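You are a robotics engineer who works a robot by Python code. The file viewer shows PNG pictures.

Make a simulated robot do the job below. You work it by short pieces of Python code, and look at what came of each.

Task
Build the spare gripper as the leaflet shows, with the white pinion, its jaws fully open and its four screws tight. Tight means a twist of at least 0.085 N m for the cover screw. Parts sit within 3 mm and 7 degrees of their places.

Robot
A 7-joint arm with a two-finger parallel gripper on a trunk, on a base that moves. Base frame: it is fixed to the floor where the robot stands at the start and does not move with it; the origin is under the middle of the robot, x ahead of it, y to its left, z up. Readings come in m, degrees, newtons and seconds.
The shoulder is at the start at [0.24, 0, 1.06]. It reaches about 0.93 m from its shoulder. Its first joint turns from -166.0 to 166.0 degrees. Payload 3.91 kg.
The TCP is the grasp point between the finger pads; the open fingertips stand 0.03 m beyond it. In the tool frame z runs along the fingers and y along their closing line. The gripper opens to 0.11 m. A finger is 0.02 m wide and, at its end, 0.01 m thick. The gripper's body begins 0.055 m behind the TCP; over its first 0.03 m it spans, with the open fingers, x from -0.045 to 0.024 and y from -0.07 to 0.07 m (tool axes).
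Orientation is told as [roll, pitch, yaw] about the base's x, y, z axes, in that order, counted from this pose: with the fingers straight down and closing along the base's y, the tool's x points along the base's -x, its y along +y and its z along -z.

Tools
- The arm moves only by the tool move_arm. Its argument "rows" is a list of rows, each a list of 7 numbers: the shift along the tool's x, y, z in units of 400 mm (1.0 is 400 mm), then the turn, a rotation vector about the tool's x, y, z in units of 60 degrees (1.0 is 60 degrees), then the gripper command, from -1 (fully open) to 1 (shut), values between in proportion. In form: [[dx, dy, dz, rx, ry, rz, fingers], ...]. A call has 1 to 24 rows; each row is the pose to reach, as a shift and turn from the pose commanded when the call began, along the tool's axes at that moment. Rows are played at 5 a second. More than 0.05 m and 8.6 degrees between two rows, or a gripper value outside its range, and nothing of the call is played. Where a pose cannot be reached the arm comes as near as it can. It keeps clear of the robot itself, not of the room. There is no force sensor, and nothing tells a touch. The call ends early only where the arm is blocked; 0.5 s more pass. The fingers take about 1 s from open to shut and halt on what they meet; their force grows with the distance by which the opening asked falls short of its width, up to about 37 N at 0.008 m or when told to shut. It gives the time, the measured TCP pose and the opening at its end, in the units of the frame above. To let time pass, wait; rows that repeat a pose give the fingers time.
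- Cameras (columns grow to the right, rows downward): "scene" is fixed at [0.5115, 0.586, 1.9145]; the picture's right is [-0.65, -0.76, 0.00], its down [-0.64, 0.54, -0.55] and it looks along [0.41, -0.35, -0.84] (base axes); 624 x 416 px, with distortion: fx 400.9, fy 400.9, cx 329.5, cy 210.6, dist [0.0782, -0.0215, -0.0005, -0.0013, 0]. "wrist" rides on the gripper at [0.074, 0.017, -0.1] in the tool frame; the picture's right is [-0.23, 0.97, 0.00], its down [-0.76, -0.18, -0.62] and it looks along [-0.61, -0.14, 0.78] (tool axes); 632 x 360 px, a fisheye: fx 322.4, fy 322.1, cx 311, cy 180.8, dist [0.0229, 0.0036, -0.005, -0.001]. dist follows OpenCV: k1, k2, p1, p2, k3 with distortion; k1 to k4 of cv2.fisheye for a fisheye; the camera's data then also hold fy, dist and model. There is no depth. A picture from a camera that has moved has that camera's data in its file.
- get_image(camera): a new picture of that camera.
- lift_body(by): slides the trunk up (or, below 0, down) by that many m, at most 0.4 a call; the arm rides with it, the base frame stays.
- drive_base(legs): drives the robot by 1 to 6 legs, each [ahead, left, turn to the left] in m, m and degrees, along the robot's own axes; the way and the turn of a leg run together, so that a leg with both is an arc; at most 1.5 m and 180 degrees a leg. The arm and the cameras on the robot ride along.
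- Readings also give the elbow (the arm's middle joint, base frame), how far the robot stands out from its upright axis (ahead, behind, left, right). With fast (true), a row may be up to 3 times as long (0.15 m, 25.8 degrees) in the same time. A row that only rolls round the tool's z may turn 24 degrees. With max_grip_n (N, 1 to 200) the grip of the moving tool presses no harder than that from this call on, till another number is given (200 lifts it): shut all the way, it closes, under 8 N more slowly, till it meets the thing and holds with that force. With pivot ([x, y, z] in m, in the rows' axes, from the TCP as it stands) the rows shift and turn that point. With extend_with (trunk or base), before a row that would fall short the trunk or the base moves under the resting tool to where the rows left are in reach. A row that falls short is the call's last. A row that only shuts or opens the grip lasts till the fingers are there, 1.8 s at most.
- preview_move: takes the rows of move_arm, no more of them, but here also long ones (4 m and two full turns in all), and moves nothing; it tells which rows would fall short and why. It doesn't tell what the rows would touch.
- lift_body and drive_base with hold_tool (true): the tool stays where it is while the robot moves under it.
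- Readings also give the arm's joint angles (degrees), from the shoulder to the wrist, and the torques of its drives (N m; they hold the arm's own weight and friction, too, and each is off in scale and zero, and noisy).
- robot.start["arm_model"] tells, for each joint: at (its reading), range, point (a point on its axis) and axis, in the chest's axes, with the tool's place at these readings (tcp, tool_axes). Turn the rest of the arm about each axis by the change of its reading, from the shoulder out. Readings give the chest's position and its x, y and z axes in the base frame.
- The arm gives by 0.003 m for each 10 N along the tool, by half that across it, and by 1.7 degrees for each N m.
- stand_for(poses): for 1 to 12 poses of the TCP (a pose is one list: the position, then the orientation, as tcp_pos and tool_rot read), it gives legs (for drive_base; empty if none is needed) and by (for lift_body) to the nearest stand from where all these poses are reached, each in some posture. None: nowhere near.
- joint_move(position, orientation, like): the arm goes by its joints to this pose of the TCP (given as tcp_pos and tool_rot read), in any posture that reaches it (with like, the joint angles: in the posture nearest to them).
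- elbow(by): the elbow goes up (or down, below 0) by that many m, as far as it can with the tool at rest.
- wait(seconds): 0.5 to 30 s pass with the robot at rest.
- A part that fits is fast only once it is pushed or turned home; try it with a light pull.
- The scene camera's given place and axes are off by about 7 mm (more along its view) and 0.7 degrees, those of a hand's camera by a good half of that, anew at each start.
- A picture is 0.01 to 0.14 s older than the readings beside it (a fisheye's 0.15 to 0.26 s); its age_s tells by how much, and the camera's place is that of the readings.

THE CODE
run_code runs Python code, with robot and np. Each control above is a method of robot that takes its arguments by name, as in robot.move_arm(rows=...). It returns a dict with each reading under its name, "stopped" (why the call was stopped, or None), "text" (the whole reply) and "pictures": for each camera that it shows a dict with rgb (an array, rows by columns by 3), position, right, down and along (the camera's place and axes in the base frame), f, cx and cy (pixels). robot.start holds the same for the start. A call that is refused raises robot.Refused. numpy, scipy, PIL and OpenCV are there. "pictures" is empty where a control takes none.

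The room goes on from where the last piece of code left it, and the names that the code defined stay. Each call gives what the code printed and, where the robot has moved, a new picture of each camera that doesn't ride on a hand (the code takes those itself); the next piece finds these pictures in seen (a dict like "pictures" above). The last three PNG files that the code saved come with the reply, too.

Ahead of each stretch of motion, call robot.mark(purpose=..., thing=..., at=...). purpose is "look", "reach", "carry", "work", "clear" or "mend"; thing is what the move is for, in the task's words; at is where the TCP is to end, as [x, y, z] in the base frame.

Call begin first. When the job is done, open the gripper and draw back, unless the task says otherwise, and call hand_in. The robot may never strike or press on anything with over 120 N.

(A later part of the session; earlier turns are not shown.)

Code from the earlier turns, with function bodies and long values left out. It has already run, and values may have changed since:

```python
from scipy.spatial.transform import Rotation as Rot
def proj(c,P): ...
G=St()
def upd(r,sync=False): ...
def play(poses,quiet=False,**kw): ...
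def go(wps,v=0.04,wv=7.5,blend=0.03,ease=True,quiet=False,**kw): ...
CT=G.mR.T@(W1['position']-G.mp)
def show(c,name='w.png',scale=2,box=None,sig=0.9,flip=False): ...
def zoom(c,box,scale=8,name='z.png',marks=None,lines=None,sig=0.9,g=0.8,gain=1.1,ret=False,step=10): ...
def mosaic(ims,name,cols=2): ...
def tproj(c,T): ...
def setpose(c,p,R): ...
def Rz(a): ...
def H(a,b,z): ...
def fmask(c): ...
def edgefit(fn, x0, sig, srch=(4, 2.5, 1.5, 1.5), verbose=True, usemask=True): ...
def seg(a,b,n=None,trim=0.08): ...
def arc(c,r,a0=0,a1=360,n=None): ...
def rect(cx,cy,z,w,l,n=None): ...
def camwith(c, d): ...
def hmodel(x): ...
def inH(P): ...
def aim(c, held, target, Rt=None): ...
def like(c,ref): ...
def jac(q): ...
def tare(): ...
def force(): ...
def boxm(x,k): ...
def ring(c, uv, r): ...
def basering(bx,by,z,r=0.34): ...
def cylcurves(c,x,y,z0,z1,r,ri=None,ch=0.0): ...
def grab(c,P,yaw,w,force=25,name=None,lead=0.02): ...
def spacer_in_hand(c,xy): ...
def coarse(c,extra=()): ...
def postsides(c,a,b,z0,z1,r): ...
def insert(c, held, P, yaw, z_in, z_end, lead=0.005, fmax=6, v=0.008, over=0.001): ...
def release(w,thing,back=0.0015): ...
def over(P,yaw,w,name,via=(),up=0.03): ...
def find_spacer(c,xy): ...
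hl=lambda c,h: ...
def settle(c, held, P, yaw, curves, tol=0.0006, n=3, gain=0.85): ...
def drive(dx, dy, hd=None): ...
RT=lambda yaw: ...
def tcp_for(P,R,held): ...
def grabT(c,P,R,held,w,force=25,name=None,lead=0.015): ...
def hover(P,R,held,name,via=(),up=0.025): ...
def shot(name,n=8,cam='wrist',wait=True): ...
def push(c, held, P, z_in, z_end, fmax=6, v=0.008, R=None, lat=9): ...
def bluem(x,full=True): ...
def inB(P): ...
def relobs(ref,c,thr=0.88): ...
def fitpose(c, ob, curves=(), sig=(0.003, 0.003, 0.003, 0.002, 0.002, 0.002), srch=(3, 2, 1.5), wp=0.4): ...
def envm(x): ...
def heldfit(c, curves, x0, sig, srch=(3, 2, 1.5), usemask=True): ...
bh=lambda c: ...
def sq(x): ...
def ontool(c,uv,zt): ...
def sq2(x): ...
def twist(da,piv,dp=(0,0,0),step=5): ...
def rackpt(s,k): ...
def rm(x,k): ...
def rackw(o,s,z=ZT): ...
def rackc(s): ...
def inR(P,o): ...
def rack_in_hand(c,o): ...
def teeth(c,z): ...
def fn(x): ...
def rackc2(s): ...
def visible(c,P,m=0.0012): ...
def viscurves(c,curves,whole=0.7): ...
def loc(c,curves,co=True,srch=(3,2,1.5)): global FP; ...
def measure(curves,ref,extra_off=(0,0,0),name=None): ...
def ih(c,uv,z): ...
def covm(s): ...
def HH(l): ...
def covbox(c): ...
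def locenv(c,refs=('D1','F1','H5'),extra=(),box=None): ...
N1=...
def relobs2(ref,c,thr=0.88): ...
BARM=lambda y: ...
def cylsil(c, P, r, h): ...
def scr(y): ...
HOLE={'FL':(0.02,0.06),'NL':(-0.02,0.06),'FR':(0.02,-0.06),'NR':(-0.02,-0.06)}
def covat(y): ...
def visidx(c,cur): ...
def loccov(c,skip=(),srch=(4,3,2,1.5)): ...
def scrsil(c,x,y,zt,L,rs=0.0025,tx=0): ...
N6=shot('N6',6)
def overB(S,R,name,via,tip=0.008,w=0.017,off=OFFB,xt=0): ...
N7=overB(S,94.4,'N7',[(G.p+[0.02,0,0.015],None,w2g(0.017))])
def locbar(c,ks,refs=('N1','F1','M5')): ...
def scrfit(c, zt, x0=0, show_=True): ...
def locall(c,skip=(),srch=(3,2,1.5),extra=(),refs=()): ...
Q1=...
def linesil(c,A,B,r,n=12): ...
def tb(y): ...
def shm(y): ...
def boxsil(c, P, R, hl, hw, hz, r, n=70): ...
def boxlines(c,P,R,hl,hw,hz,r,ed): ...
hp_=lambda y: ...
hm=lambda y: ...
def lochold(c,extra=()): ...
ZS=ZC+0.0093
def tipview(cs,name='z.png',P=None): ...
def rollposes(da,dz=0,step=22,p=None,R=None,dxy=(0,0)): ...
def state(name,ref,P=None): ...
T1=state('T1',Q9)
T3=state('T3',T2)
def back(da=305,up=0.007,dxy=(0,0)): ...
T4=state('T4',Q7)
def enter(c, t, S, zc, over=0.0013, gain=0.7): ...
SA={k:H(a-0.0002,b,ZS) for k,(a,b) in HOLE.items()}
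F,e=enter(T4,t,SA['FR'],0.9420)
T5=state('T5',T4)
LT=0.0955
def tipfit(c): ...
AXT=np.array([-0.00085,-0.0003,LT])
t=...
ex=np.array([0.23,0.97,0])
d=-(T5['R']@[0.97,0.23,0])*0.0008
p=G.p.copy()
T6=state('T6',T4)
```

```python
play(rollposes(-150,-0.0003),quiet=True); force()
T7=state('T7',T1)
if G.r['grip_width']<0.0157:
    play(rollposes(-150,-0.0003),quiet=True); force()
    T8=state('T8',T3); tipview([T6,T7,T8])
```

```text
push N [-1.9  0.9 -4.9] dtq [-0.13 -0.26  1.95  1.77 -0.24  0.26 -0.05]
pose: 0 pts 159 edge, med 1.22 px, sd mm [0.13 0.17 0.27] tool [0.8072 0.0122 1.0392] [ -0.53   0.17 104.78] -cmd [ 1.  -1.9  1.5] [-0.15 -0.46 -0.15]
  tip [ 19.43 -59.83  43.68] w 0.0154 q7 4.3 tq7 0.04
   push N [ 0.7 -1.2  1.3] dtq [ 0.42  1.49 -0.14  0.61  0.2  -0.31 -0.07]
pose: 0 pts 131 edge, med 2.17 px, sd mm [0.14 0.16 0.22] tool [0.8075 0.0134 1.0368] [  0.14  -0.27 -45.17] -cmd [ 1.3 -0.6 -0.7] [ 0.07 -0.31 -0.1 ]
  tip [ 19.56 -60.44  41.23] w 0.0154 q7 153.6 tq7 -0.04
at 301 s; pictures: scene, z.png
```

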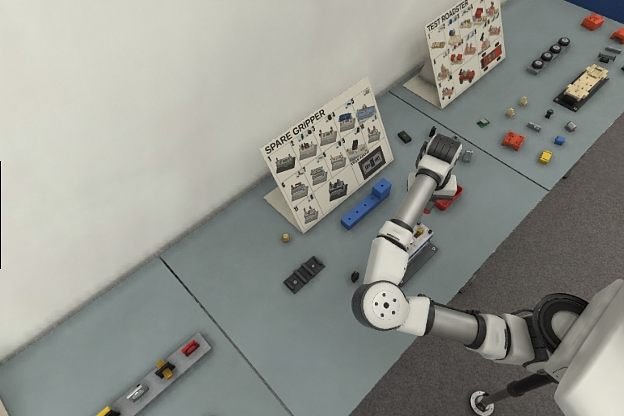

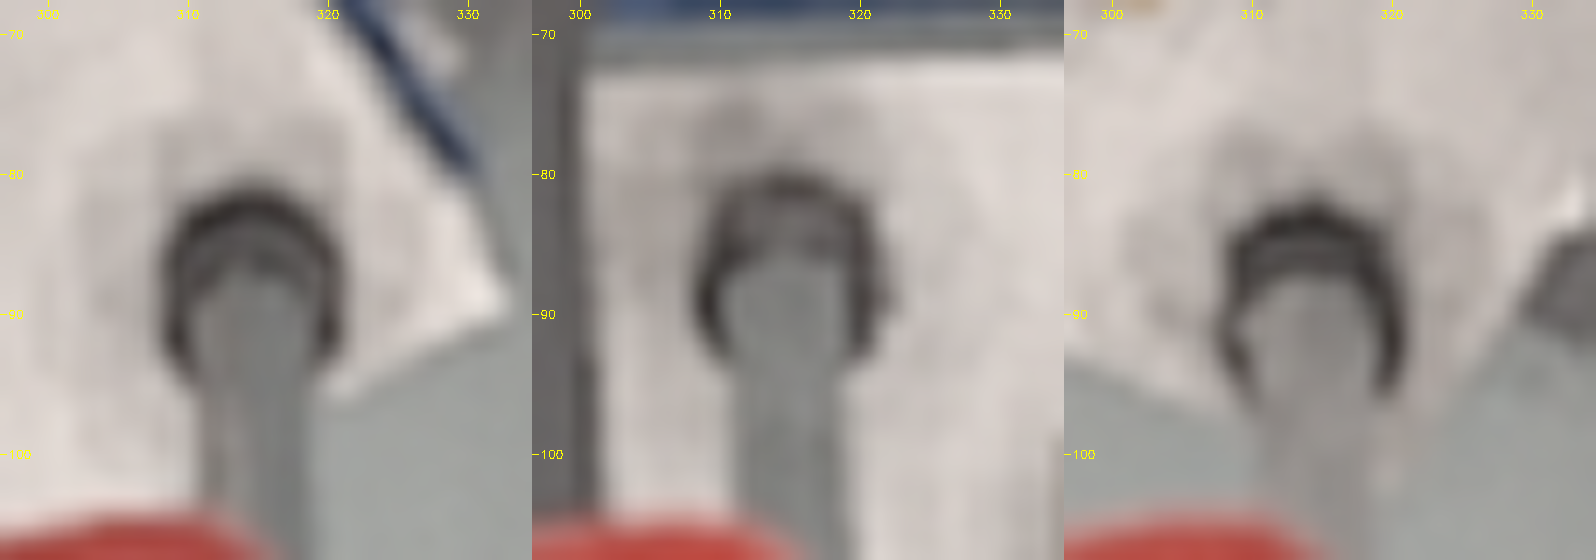

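```python
def headfit(c,S,zt):
    d=c['position']-S; a=np.degrees(np.arctan2(d[1],d[0]))
    m=lambda x:[(c,proj(c,l)) for l in (arc([x[0],x[1],zt-0.0055],0.0040,a-70,a+70,11),arc([x[0],x[1],zt],0.0044,a+80,a+125,5),arc([x[0],x[1],zt],0.0044,a-125,a-80,5))]
    x=edgefit(m,S[:2],[.001,.001],srch=(2,1.5,1.2),verbose=False,usemask=False); c['headl']=[u for _,u in m(x)]; return np.r_[x,zt]
SA['FR']=H(0.01955,-0.0603,ZS)
for k,zt in (('Q6',46.4),('Q7',46.4),('T1',46.1),('T3',45.7),('T4',45.7),('T6',45.7),('T7',45.3),('T8',45)):
    c=globals()[k]; print(k,np.round(inH(headfit(c,SA['FR'],0.9+zt/1e3))*1e3,2))
back(303,0.0075)
T9=state('T9',T4); t=tipfit(T9); print(t,np.round(inH(T9['p']+T9['R']@t)*1e3,2),np.round(inH(headfit(T9,SA['FR'],0.945))*1e3,2))
mosaic([zoom(T9,(297,68,335,108),14,ret=True,g=0.65,lines=l) for l in (None,T9['tipl']+T9['headl'])],'z.png')
```

```text
Q6 [ 19.78 -59.91  46.38]
Q7 [ 19.55 -60.04  46.38]
T1 [ 19.8  -60.9   46.08]
T3 [ 19.17 -60.25  45.68]
T4 [ 19.93 -59.91  45.68]
T6 [ 19.63 -59.96  45.68]
T7 [ 19.42 -61.15  45.28]
T8 [ 18.92 -60.22  44.98]
pose: 0 pts 156 edge, med 1.84 px, sd mm [0.14 0.18 0.2 ] tool [0.8072 0.0142 1.0451] [   0.35    0.22 -102.12] -cmd [1.  0.1 0.2] [ 0.21 -0.54 -0.05]
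  tip [ 18.65 -59.2   49.58] w 0.0154 q7 -145.6 tq7 0.04
[-0.0009 -0.0007  0.0955] [ 18.23 -59.15  49.58] [ 19.76 -60.14  44.98]
at 306 s; pictures: scene, z.png
```

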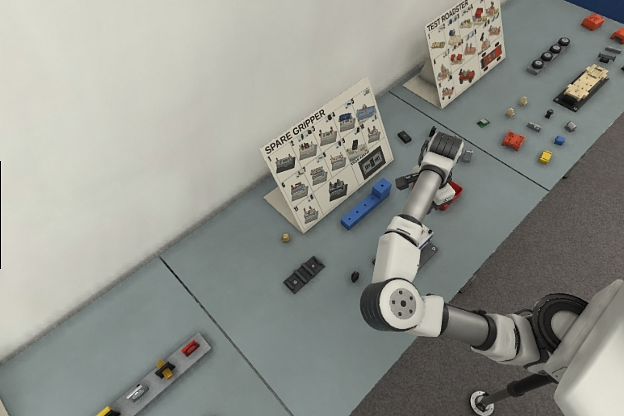

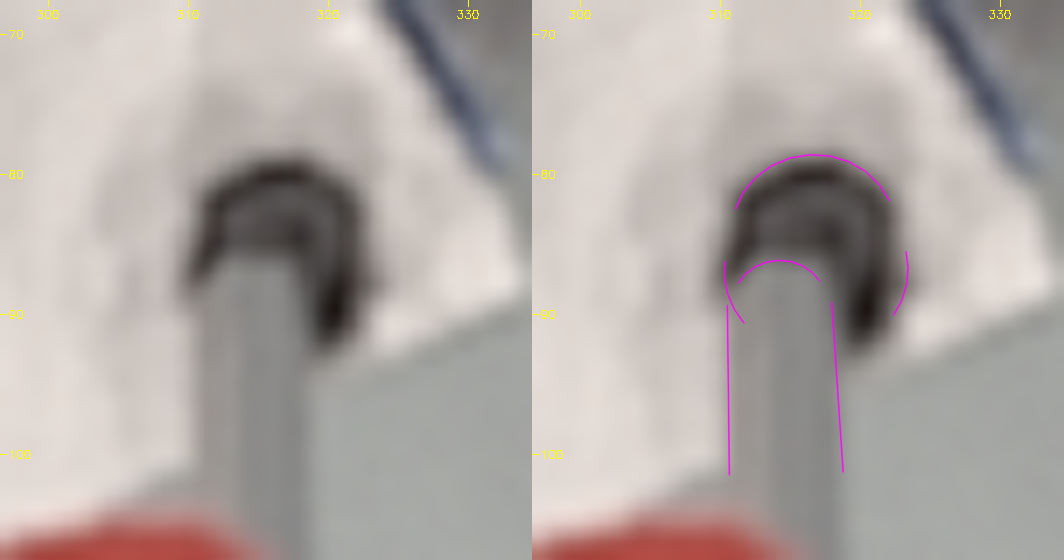

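```python
SA['FR']=H(0.0195,-0.0604,ZS)
def enter(c,t,S,ztop,zend,gain=0.75):
    h=(c['p']+c['R']@t); d=(S-h)[:2]*gain; tare()
    p=G.p+np.r_[d,0]
    go([(p-[0,0,max(0,h[2]-ztop-0.002)],None,None,0.004),(p+[0,0,zend-h[2]],None,None,0.003)],blend=0.0005,quiet=True); return force()
F=enter(T9,t,SA['FR'],0.945,0.9400)
U1=state('U1',T9); tipview([T9,U1,T6])
```

```text
push N [ 0.5 -1.  -6.6] dtq [ 0.02 -1.5   1.82  1.16  0.06 -0.27 -0.04]
pose: 0 pts 150 edge, med 0.38 px, sd mm [0.13 0.17 0.18] tool [0.8082 0.0123 1.0366] [   0.44    0.35 -102.18] -cmd [ 1.  -0.9  1.3] [ 0.32 -0.65 -0.11]
  tip [ 19.72 -60.96  41.09] w 0.0154 q7 -145.9 tq7 0.01
at 308 s; pictures: scene, z.png
```

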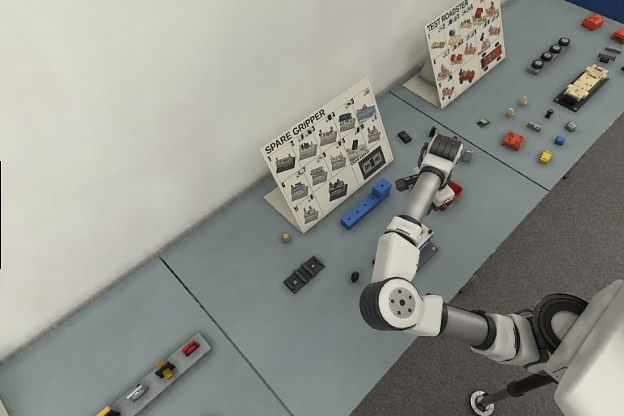

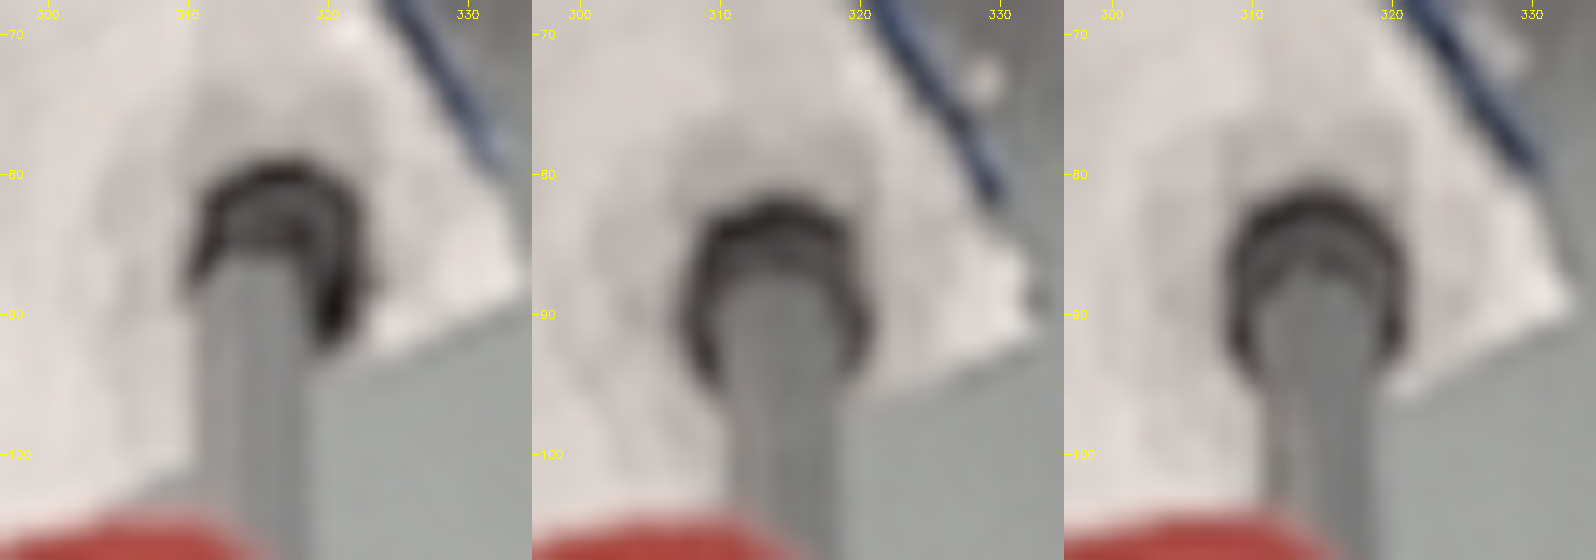

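```python
def snug(maxang,step=30,feed=0.0016,wlim=0.01575,tlim=0.16):
    done=0
    while done<maxang-0.1:
        s=min(step,maxang-done); n=int(np.ceil(s/20))
        play([(G.p+[0,0,-feed*s/360*k/n],Rz(-s*k/n)@G.R,G.g) for k in range(1,n+1)],quiet=True); done+=s
        tq=G.r['joint torques'][6]; w=G.r['grip_width']; lag=Rot.from_matrix(G.mR@G.R.T).as_rotvec(degrees=True)[2]
        print(done,'w',w,'tq7',tq,'lag',round(lag,2),'z',G.mp[2],'q7',G.q[6],'t',G.r['clock'])
        if w>wlim or abs(tq)>tlim: return done,True
    return done,False
print(snug(300))
U2=state('U2',T7); tipview([U1,U2]); show(U2,'w.png')
```

```text
30 w 0.0154 tq7 0.04 lag 0.17 z 1.039 q7 -117.7 t 308.6
60 w 0.0154 tq7 0.03 lag 0.07 z 1.0389 q7 -88.4 t 309.5
90 w 0.0154 tq7 0.04 lag -0.03 z 1.0388 q7 -58.6 t 310.2
120 w 0.0154 tq7 0.04 lag -0.03 z 1.038 q7 -29.3 t 311.0
150 w 0.0154 tq7 0.01 lag -0.33 z 1.0379 q7 1.5 t 311.9
180 w 0.0154 tq7 0.0 lag -0.53 z 1.0373 q7 31.6 t 312.7
210 w 0.0154 tq7 -0.01 lag -0.43 z 1.0372 q7 61.8 t 313.5
240 w 0.0154 tq7 0.03 lag -0.33 z 1.0378 q7 91.4 t 314.2
270 w 0.0154 tq7 0.04 lag -0.13 z 1.0369 q7 120.8 t 315.0
300 w 0.0154 tq7 0.05 lag -0.33 z 1.037 q7 150.7 t 315.9
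(300, False)
pose: 0 pts 129 edge, med 0.40 px, sd mm [0.13 0.15 0.22] tool [0.8081 0.0128 1.0353] [  0.22  -0.5  -42.25] -cmd [ 0.9 -0.4  1.3] [-0.01 -0.54 -0.18]
  tip [ 20.56 -61.25  39.82] w 0.0154 q7 150.8 tq7 0.0
at 316 s; pictures: scene, z.png, w.png
```

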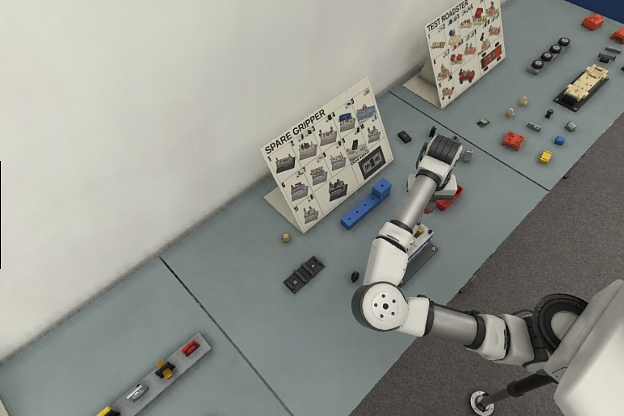

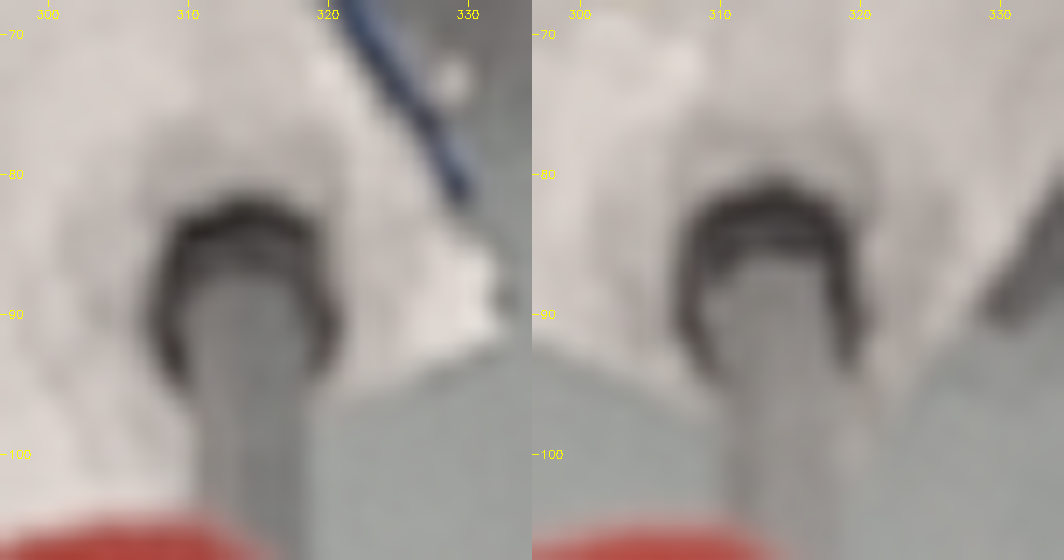

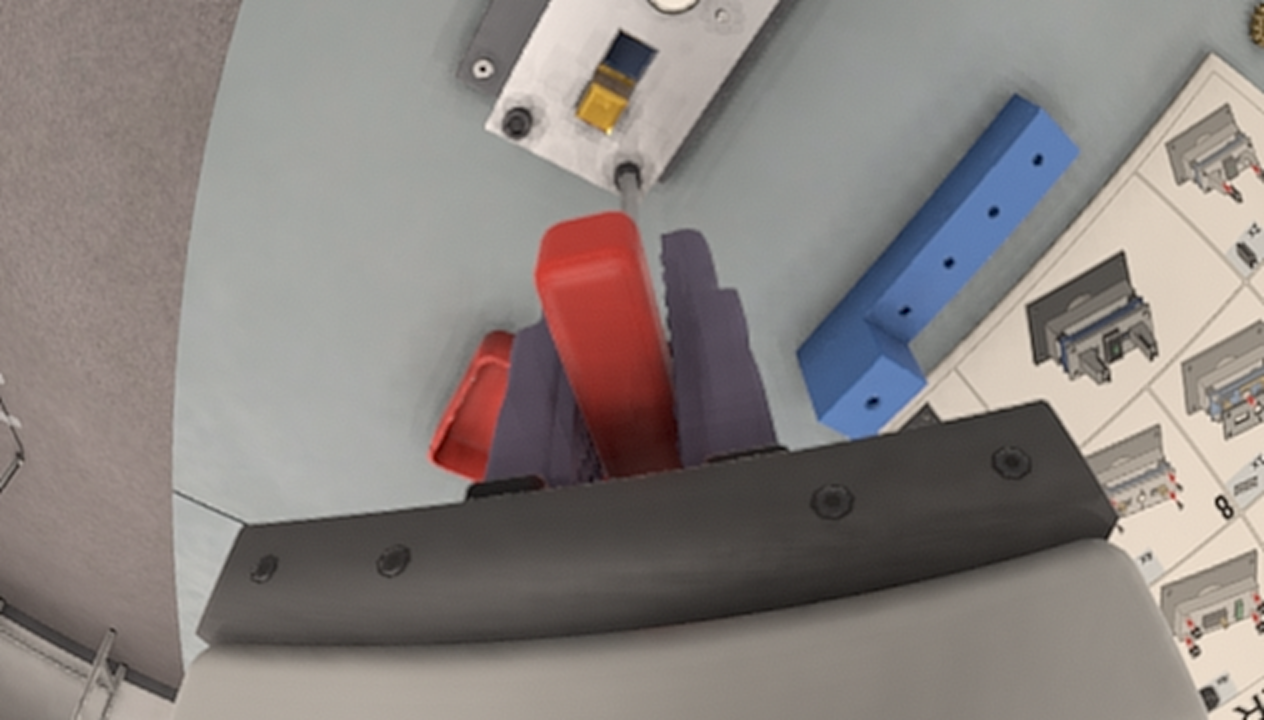

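```python
def handlefit(c):
    # slide of the handle in the fingers, from its end
    g=c['f32'][...,0]-c['f32'][...,1]; col=g[95:115,296:306].mean(1); h=(col.min()+col.max())/2; i=np.argmax(col>h); return 95+i-1+(h-col[i-1])/(col[i]-col[i-1])
print([(k,round(float(handlefit(globals()[k])),2)) for k in ('Q5','Q6','Q7','Q9','T1','T2','T3','T4','T6','T7','T8','T9','U1','U2')])
back(303,0.008,dxy=(0.0002,-0.0003))
U3=state('U3',T9); t=tipfit(U3); print(t,np.round(inH(U3['p']+U3['R']@t)*1e3,2),np.round(inH(headfit(U3,SA['FR'],0.9435))*1e3,2),handlefit(U3))
F=enter(U3,t,SA['FR'],0.9437,0.9390)
U4=state('U4',U3); tipview([U3,U4,U1])
```

```text
[('Q5', 104.2), ('Q6', 104.63), ('Q7', 104.62), ('Q9', 104.75), ('T1', 105.23), ('T2', 104.96), ('T3', 104.99), ('T4', 105.24), ('T6', 105.2), ('T7', 105.17), ('T8', 105.1), ('T9', 105.52), ('U1', 105.51), ('U2', 105.84)]
pose: 0 pts 157 edge, med 2.43 px, sd mm [0.13 0.18 0.2 ] tool [0.81   0.0129 1.0428] [  0.56   0.28 -99.17] -cmd [2.5 0.  0.7] [ 0.27 -0.74 -0.1 ]
  tip [ 21.71 -60.59  47.23] w 0.0154 q7 -147.5 tq7 0.03
[ 0.0002 -0.0011  0.0955] [ 21.18 -59.36  47.23] [ 19.67 -60.48  43.48] 105.94457447528839
   push N [ 0.1 -0.5 -3.2] dtq [-0.23 -0.72  0.71  0.92  0.02 -0.18 -0.06]
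pose: 0 pts 151 edge, med 1.18 px, sd mm [0.13 0.17 0.19] tool [0.8082 0.0109 1.0357] [  0.61   0.37 -99.2 ] -cmd [ 2.  -1.1  1.9] [ 0.34 -0.81 -0.13]
  tip [ 19.95 -62.35  40.14] w 0.0154 q7 -148.1 tq7 -0.02
at 323 s; pictures: scene, z.png
```

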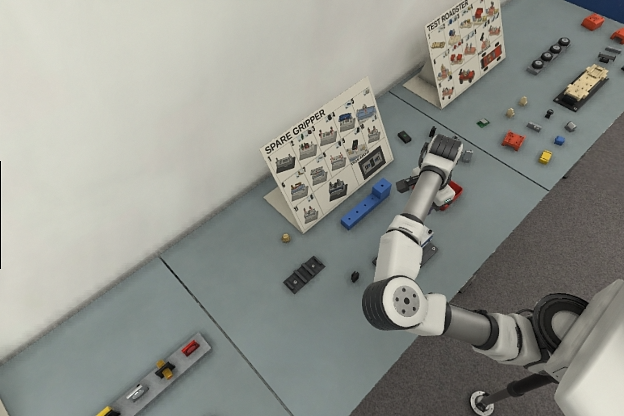

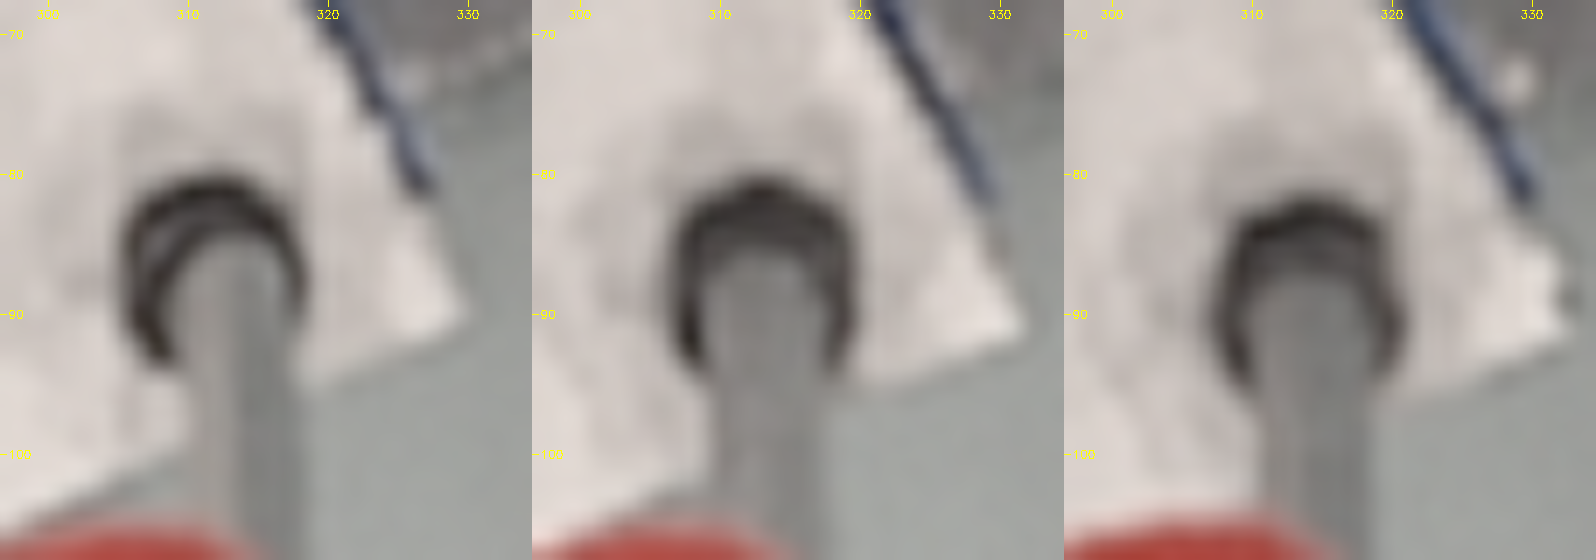

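```python
def snug(maxang,step=30,feed=0.001,wlim=0.01575,tlim=0.16,dxy=(0,0)):
    done=0
    while done<maxang-0.1:
        s=min(step,maxang-done); n=int(np.ceil(s/20)); d=np.r_[np.array(dxy)*(min(done+s,60)-min(done,60))/60,-feed*s/360]
        play([(G.p+d*k/n,Rz(-s*k/n)@G.R,G.g) for k in range(1,n+1)],quiet=True); done+=s
        tq=G.r['joint torques'][6]; w=G.r['grip_width']; lag=Rot.from_matrix(G.mR@G.R.T).as_rotvec(degrees=True)[2]
        print(done,'w',w,'tq7',tq,'lag',round(lag,2),'z',G.mp[2],'q7',G.q[6],'t',G.r['clock'])
        if w>wlim or abs(tq)>tlim: return done,True
    return done,False
e=(SA['FR']-(U4['p']+U4['R']@AXT))[:2]; print(e)
print(snug(300,dxy=e*0.7))
U5=state('U5',T7); tipview([U4,U5]); show(U5,'w.png'); print(handlefit(U5))
```

```text
[-0.0006  0.0019]
30 w 0.0154 tq7 0.04 lag -0.13 z 1.0368 q7 -120.0 t 323.4
60 w 0.0154 tq7 0.03 lag -0.23 z 1.0372 q7 -91.9 t 324.3
90 w 0.0154 tq7 0.02 lag -0.13 z 1.0371 q7 -61.9 t 325.2
120 w 0.0154 tq7 0.01 lag -0.23 z 1.037 q7 -32.2 t 326.0
150 w 0.0154 tq7 0.04 lag -0.43 z 1.0359 q7 -1.4 t 326.8
180 w 0.0154 tq7 0.0 lag -0.23 z 1.0358 q7 28.1 t 327.6
210 w 0.0154 tq7 0.02 lag -0.43 z 1.0357 q7 58.5 t 328.5
240 w 0.0154 tq7 0.05 lag -0.43 z 1.0363 q7 88.3 t 329.4
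270 w 0.0154 tq7 0.0 lag -0.33 z 1.0362 q7 117.9 t 330.3
300 w 0.0154 tq7 -0.01 lag -0.33 z 1.0361 q7 147.8 t 331.2
(300, False)
pose: 0 pts 144 edge, med 1.28 px, sd mm [0.12 0.15 0.21] tool [0.8071 0.0129 1.0348] [  0.24  -0.47 -39.52] -cmd [ 1.3 -0.4  1.9] [ 0.05 -0.52 -0.44]
  tip [ 19.56 -60.91  39.32] w 0.0154 q7 148.0 tq7 0.01
106.02712826244533
at 332 s; pictures: scene, z.png, w.png
```

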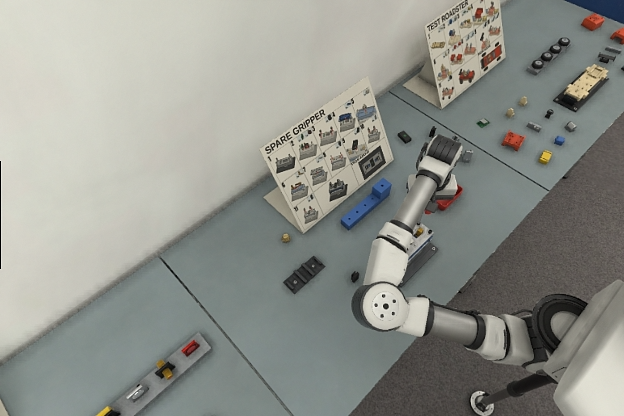

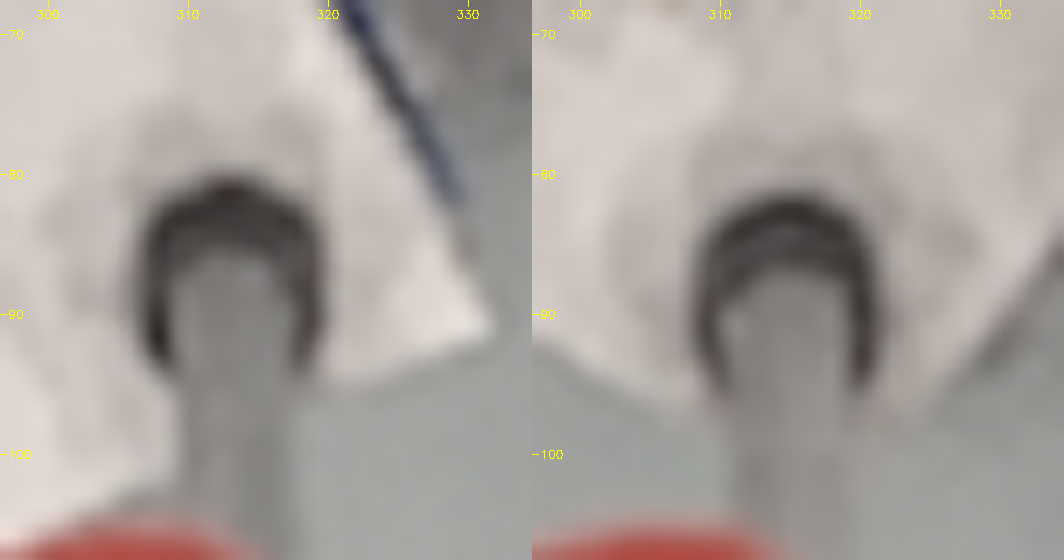

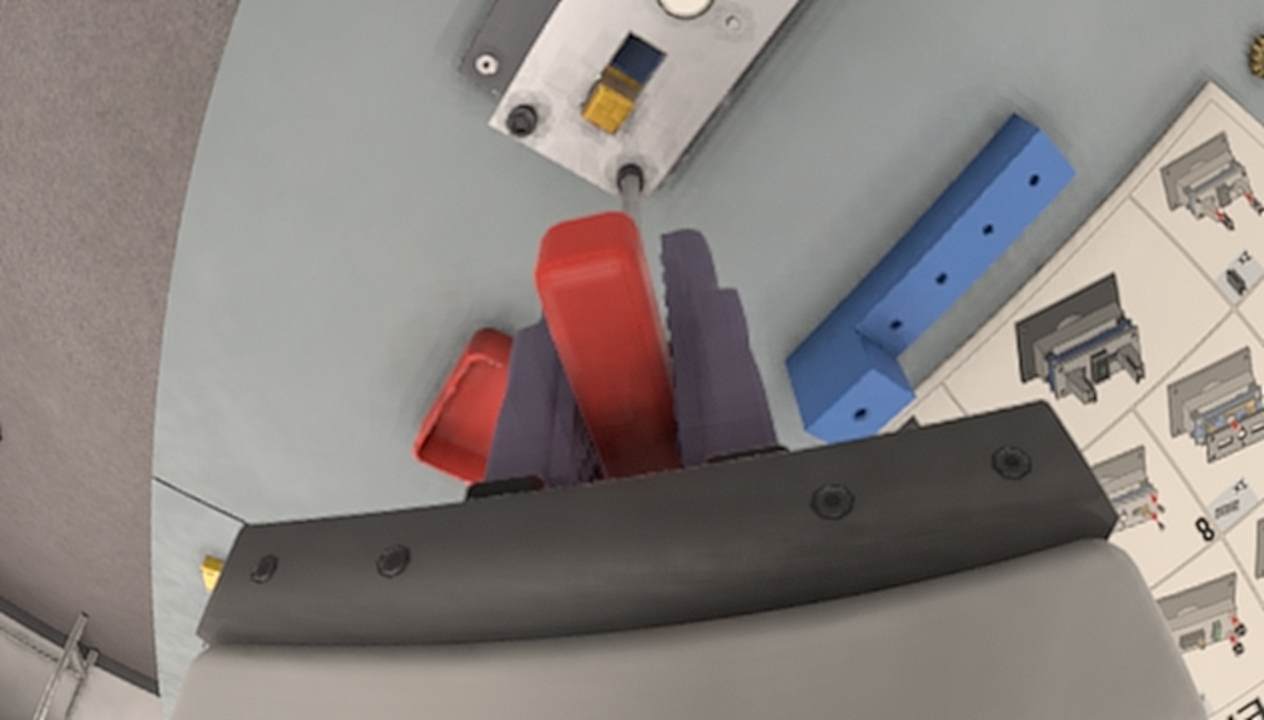

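```python
back(303,0.0075)
U6=state('U6',T9); t=tipfit(U6); print(t,np.round(inH(U6['p']+U6['R']@t)*1e3,2),np.round(inH(headfit(U6,SA['FR'],0.943))*1e3,2),handlefit(U6))
F=enter(U6,t,SA['FR'],0.943,0.9385,gain=0.65)
U7=state('U7',U6)
if inH(U7['p']+U7['R']@AXT)[2]<0.0403:
    e=(SA['FR']-(U7['p']+U7['R']@AXT))[:2]; print(e)
    print(snug(300,dxy=e*0.7))
    U8=state('U8',T7); tipview([U6,U7,U8]); show(U8,'w.png'); print(handlefit(U8))
else: tipview([U6,U7])
```

```text
pose: 0 pts 155 edge, med 2.10 px, sd mm [0.13 0.17 0.2 ] tool [0.8082 0.0128 1.0409] [  0.51   0.23 -96.13] -cmd [ 2.4 -0.6  0.4] [ 0.26 -0.67 -0.06]
  tip [ 19.85 -60.63  45.34] w 0.0154 q7 -150.8 tq7 0.03
[-0.0007 -0.0006  0.0955] [ 19.56 -60.41  45.34] [ 19.71 -60.46  42.98] 106.04792496562004
   push N [ 0.3 -0.8 -4.7] dtq [ 0.17 -0.8   1.37  0.91  0.03 -0.18 -0.02]
pose: 0 pts 147 edge, med 0.97 px, sd mm [0.13 0.17 0.19] tool [0.8076 0.0121 1.0348] [  0.55   0.27 -96.2 ] -cmd [ 1.8 -1.3  1.3] [ 0.29 -0.71 -0.13]
  tip [ 19.3  -61.24  39.29] w 0.0154 q7 -151.1 tq7 0.01
[0.0001 0.0009]
30 w 0.0154 tq7 0.04 lag -0.13 z 1.0367 q7 -123.1 t 338.8
60 w 0.0154 tq7 0.04 lag -0.23 z 1.0366 q7 -94.7 t 339.6
90 w 0.0154 tq7 0.05 lag -0.33 z 1.0352 q7 -64.4 t 340.4
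120 w 0.0154 tq7 0.02 lag -0.33 z 1.0351 q7 -34.9 t 341.2
150 w 0.0154 tq7 -0.01 lag -0.33 z 1.035 q7 -4.4 t 342.1
180 w 0.0154 tq7 0.01 lag -0.33 z 1.0349 q7 25.1 t 342.9
210 w 0.0154 tq7 0.01 lag -0.13 z 1.0349 q7 54.6 t 343.9
240 w 0.0154 tq7 0.03 lag -0.53 z 1.0347 q7 86.2 t 344.8
270 w 0.0154 tq7 0.0 lag -0.33 z 1.0349 q7 115.8 t 345.7
300 w 0.0154 tq7 0.05 lag -0.13 z 1.0336 q7 145.1 t 346.6
(300, False)
pose: 0 pts 132 edge, med 2.39 px, sd mm [0.13 0.15 0.22] tool [0.8084 0.0132 1.0338] [  0.16  -0.52 -36.21] -cmd [ 2.5 -0.7  1.1] [-0.02 -0.51 -0.14]
  tip [ 20.94 -60.81  38.32] w 0.0154 q7 145.3 tq7 0.02
106.2707904279232
at 347 s; pictures: scene, z.png, w.png
```

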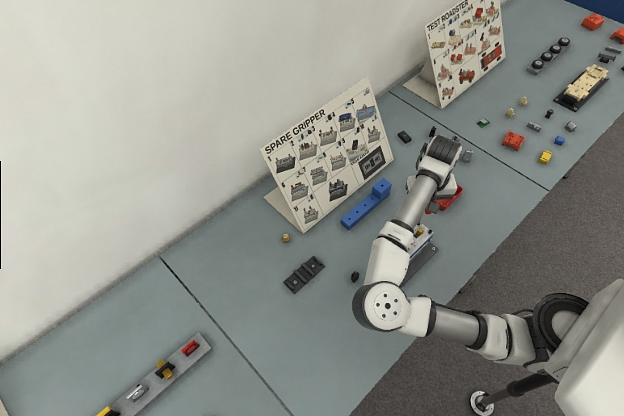

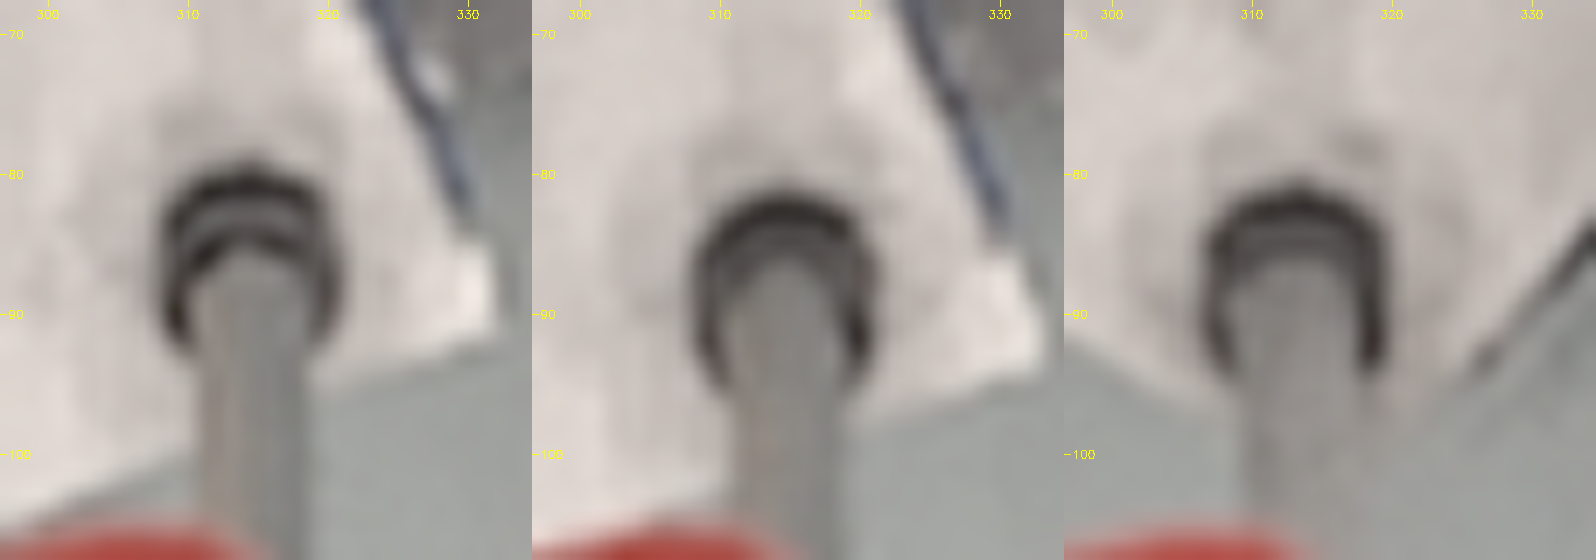

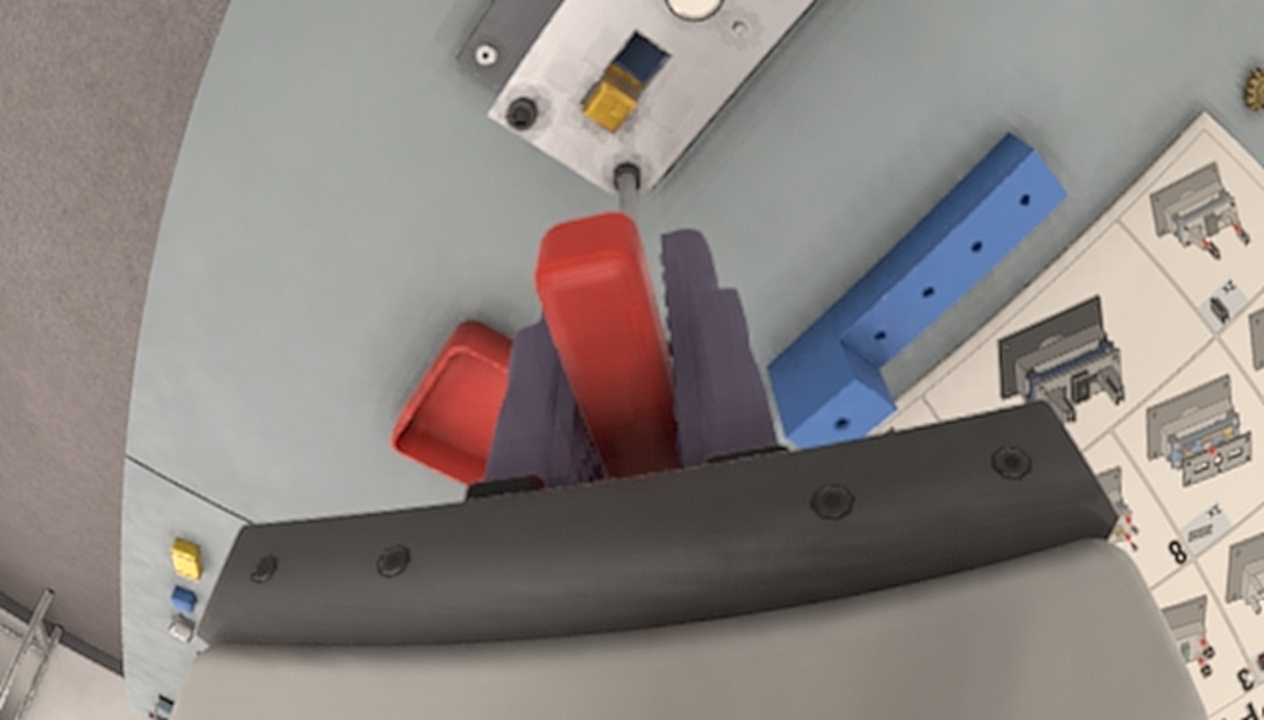

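```python
def locd(name,ref):
    c=shot(name,10); like(c,ref); locall(c,skip=(4,5,6,7),srch=(4,3,2,1.5)); return c
back(302,0.0075)
U9=state('U9',U6); t=tipfit(U9); print(t,np.round(inH(U9['p']+U9['R']@t)*1e3,2),np.round(inH(headfit(U9,SA['FR'],0.9425))*1e3,2),handlefit(U9))
F=enter(U9,t,SA['FR'],0.942,0.9376,gain=0.65)
V1=state('V1',U9)
if inH(V1['p']+V1['R']@AXT)[2]<0.0394:
    e=(SA['FR']-(V1['p']+V1['R']@AXT))[:2]; print(e)
    print(snug(300,dxy=e*0.7))
    V2=state('V2',T7); tipview([U9,V1,V2]); show(V2,'w.png'); print(handlefit(V2))
else: tipview([U9,V1])
```

```text
pose: 0 pts 152 edge, med 0.22 px, sd mm [0.13 0.18 0.2 ] tool [0.8084 0.0133 1.0417] [  0.55   0.28 -94.12] -cmd [ 2.6 -0.7  1.5] [ 0.33 -0.7  -0.04]
  tip [ 20.24 -60.04  46.2 ] w 0.0154 q7 -153.4 tq7 0.04
[ 0.0003 -0.0011  0.0955] [ 19.58 -58.77  46.2 ] [ 19.49 -60.2   42.48] 106.37529429793358
   push N [ 0.4  0.1 -6.2] dtq [ 0.39 -0.77  2.29  0.94  0.16  0.07 -0.07]
pose: 0 pts 152 edge, med 0.39 px, sd mm [0.12 0.16 0.19] tool [0.8085 0.0116 1.0341] [  0.57   0.29 -94.14] -cmd [ 2.6 -1.4  2.5] [ 0.34 -0.73 -0.07]
  tip [ 20.21 -61.81  38.53] w 0.0154 q7 -153.7 tq7 0.0
[-0.0008  0.0013]
30 w 0.0154 tq7 0.08 lag -0.03 z 1.0357 q7 -126.0 t 354.3
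60 w 0.0154 tq7 0.18 lag 0.57 z 1.035 q7 -96.8 t 355.3
(60, True)
pose: 0 pts 274 edge, med 1.14 px, sd mm [0.11 0.13 0.13] tool [0.808  0.0121 1.0339] [   0.33    0.37 -153.78] -cmd [ 2.7 -1.8  2.5] [-0.2  -0.63  0.29]
  tip [ 19.07 -61.07  38.36] w 0.0154 q7 -96.6 tq7 0.14
106.62881743907928
at 356 s; pictures: scene, z.png, w.png
```

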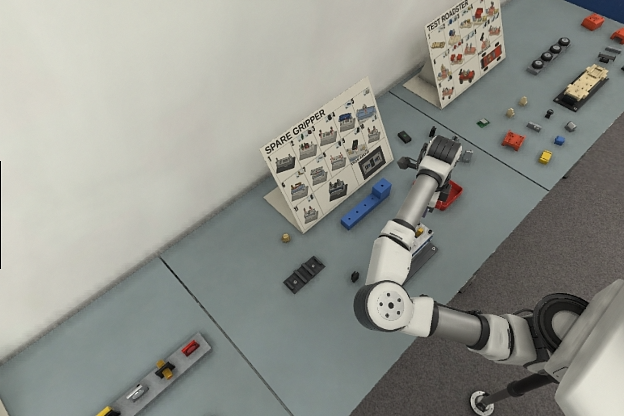

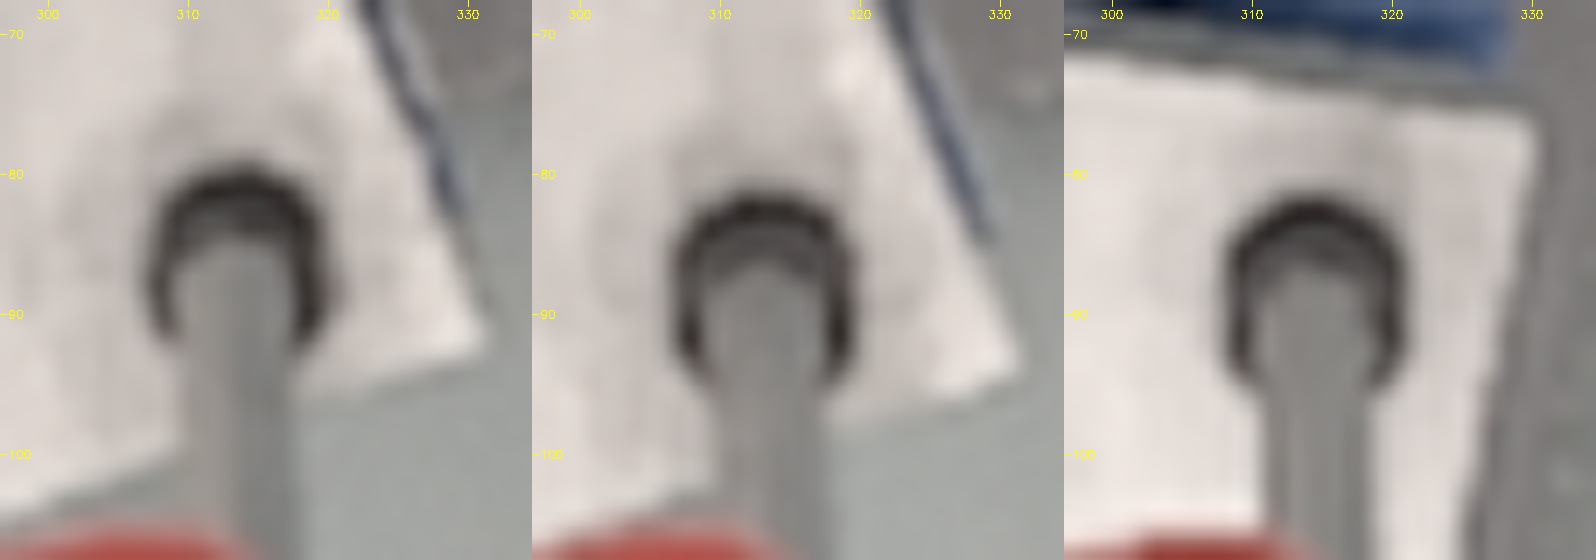

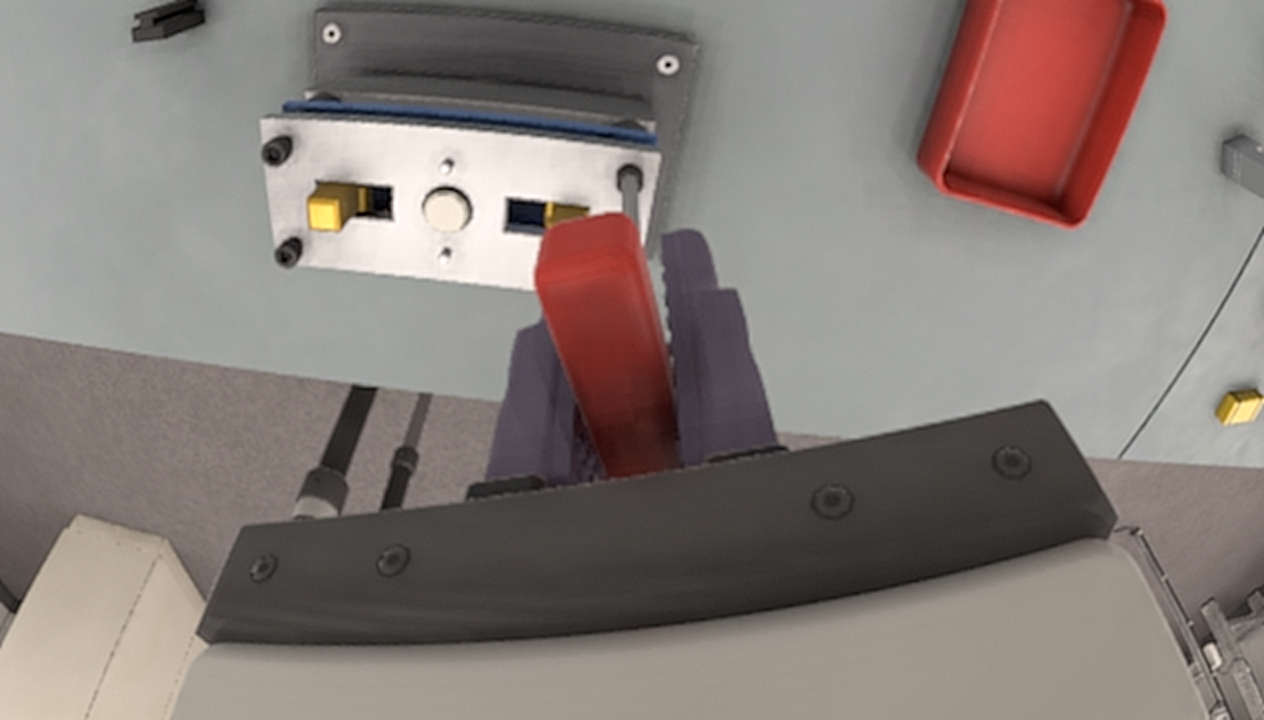

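```python
play([(G.p,Rz(-6)@G.R,G.g)],quiet=True); print(G.r['joint torques'][6],G.r['grip_width'],Rot.from_matrix(G.mR@G.R.T).as_rotvec(degrees=True)[2])
upd(robot.wait(seconds=0.5)); print(G.r['joint torques'][6],G.r['grip_width'])
tq=np.array([l[5][6] for l in G.log[-90:-8]]); print(tq.mean(),tq.std())
print(robot.start['arm_model'][-1] if isinstance(robot.start['arm_model'],list) else robot.start['arm_model'])
```

```text
0.19 0.0154 0.27338894528412067
0.13 0.0154
0.012804878048780489 0.02600536484256439
{'at': [-27.59, 116.17, 50.81, 105.78, 50.26, 115.16, 83.16], 'range': [[-164.0, 164.0], [-66.0, 124.0], [-147.0, 147.0], [2.0, 147.0], [-164.0, 164.0], [-115.0, 115.0], [-172.0, 172.0]], 'point': [[0.1, 0.0, 0.1], [0.1, 0.0, 0.0], [0.1859, 0.0449, 0.0476], [0.3903, 0.1208, 0.1788], [0.4059, 0.0236, 0.2483], [0.3793, -0.1963, 0.3525], [0.3793, -0.1963, 0.2825]], 'axis': [[0.0, 0.0, -1.0], [0.4631, -0.8863, 0.0], [0.7954, 0.4156, 0.4411], [0.5956, -0.4017, -0.6956], [-0.1086, -0.8983, 0.4258], [0.9928, -0.1199, 0.0003], [0.0002, -0.0007, -1.0]], 'slides': [False, False, False, False, False, False, False], 'tcp': [0.3793, -0.1964, 0.1475], 'tool_axes': [[-1.0, 0.0009, -0.0002], [0.0009, 1.0, -0.0007], [0.0002, -0.0007, -1.0]]}
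at 357 s; pictures: scene
```

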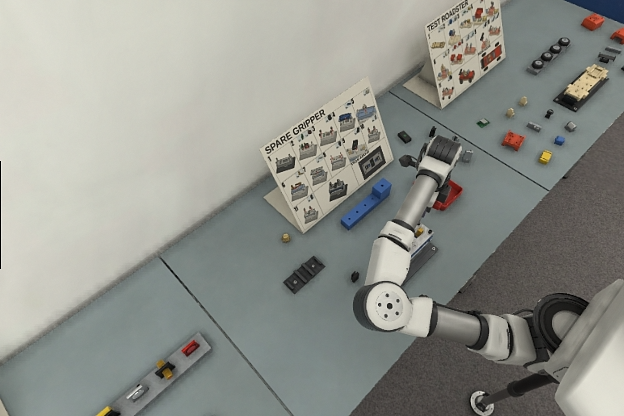

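```python
def hfit(c,x0=None):
    cc=dict(c); setpose(cc,np.zeros(3),np.eye(3)); cc['f32']=np.repeat((c['f32'][...,0]-c['f32'][...,1]+100)[...,None],3,2).astype(np.float32)
    for k in list(cc):
        if k in('g','gs','sh','blur','sm'): del cc[k]
    x0=np.array([-0.0009,-0.0002,-0.0174,0,0]) if x0 is None else x0
    pr=lambda x:(x[:3],Rot.from_euler('yz',x[3:5],degrees=True).as_matrix(),0.0375,0.0075,0.0089,0.003)
    ed=boxsil(cc,*pr(x0))[1]
    def m(x):
        o=[]
        for l in boxlines(cc,*pr(x),ed):
            o.append((cc,proj(cc,l)))
        return o
    keep=[u[:,1]<228 for _,u in m(x0)]
    x=edgefit(lambda x:[(a,u[k]) for (a,u),k in zip(m(x),keep) if k.sum()>3],x0,[.001,.001,.003,.3,.5],srch=(3,2,1.5),verbose=False,usemask=False)
    return x
for k in ('Q5','Q6','Q7','T4','T9','U3','U6','U9','V2'):
    x=hfit(globals()[k]); print(k,np.round(x[:3]*1e3,2),np.round(x[3:],2),np.round(G.sd[:3]*1e3,2))
```

```text
Q5 [  0.44   0.31 -20.07] [-0.01 -0.13] [0.15 0.1  0.36]
Q6 [  0.05   0.27 -19.79] [ 0.   -0.23] [0.15 0.1  0.34]
Q7 [  0.03   0.22 -19.74] [-0.   -0.16] [0.15 0.1  0.34]
T4 [ -0.17   0.19 -19.57] [ 0.05 -0.08] [0.15 0.1  0.33]
T9 [ -0.32   0.16 -19.72] [ 0.03 -0.14] [0.15 0.1  0.34]
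U3 [ -0.17   0.13 -20.15] [ 0.02 -0.06] [0.15 0.1  0.33]
U6 [ -0.15   0.11 -20.26] [-0.    0.01] [0.15 0.1  0.33]
U9 [ -0.4    0.1  -20.24] [ 0.02 -0.13] [0.15 0.1  0.34]
V2 [ -0.06   0.13 -20.6 ] [0.09 0.02] [0.15 0.1  0.35]
at 357 s; pictures: none, as the robot has not moved
```

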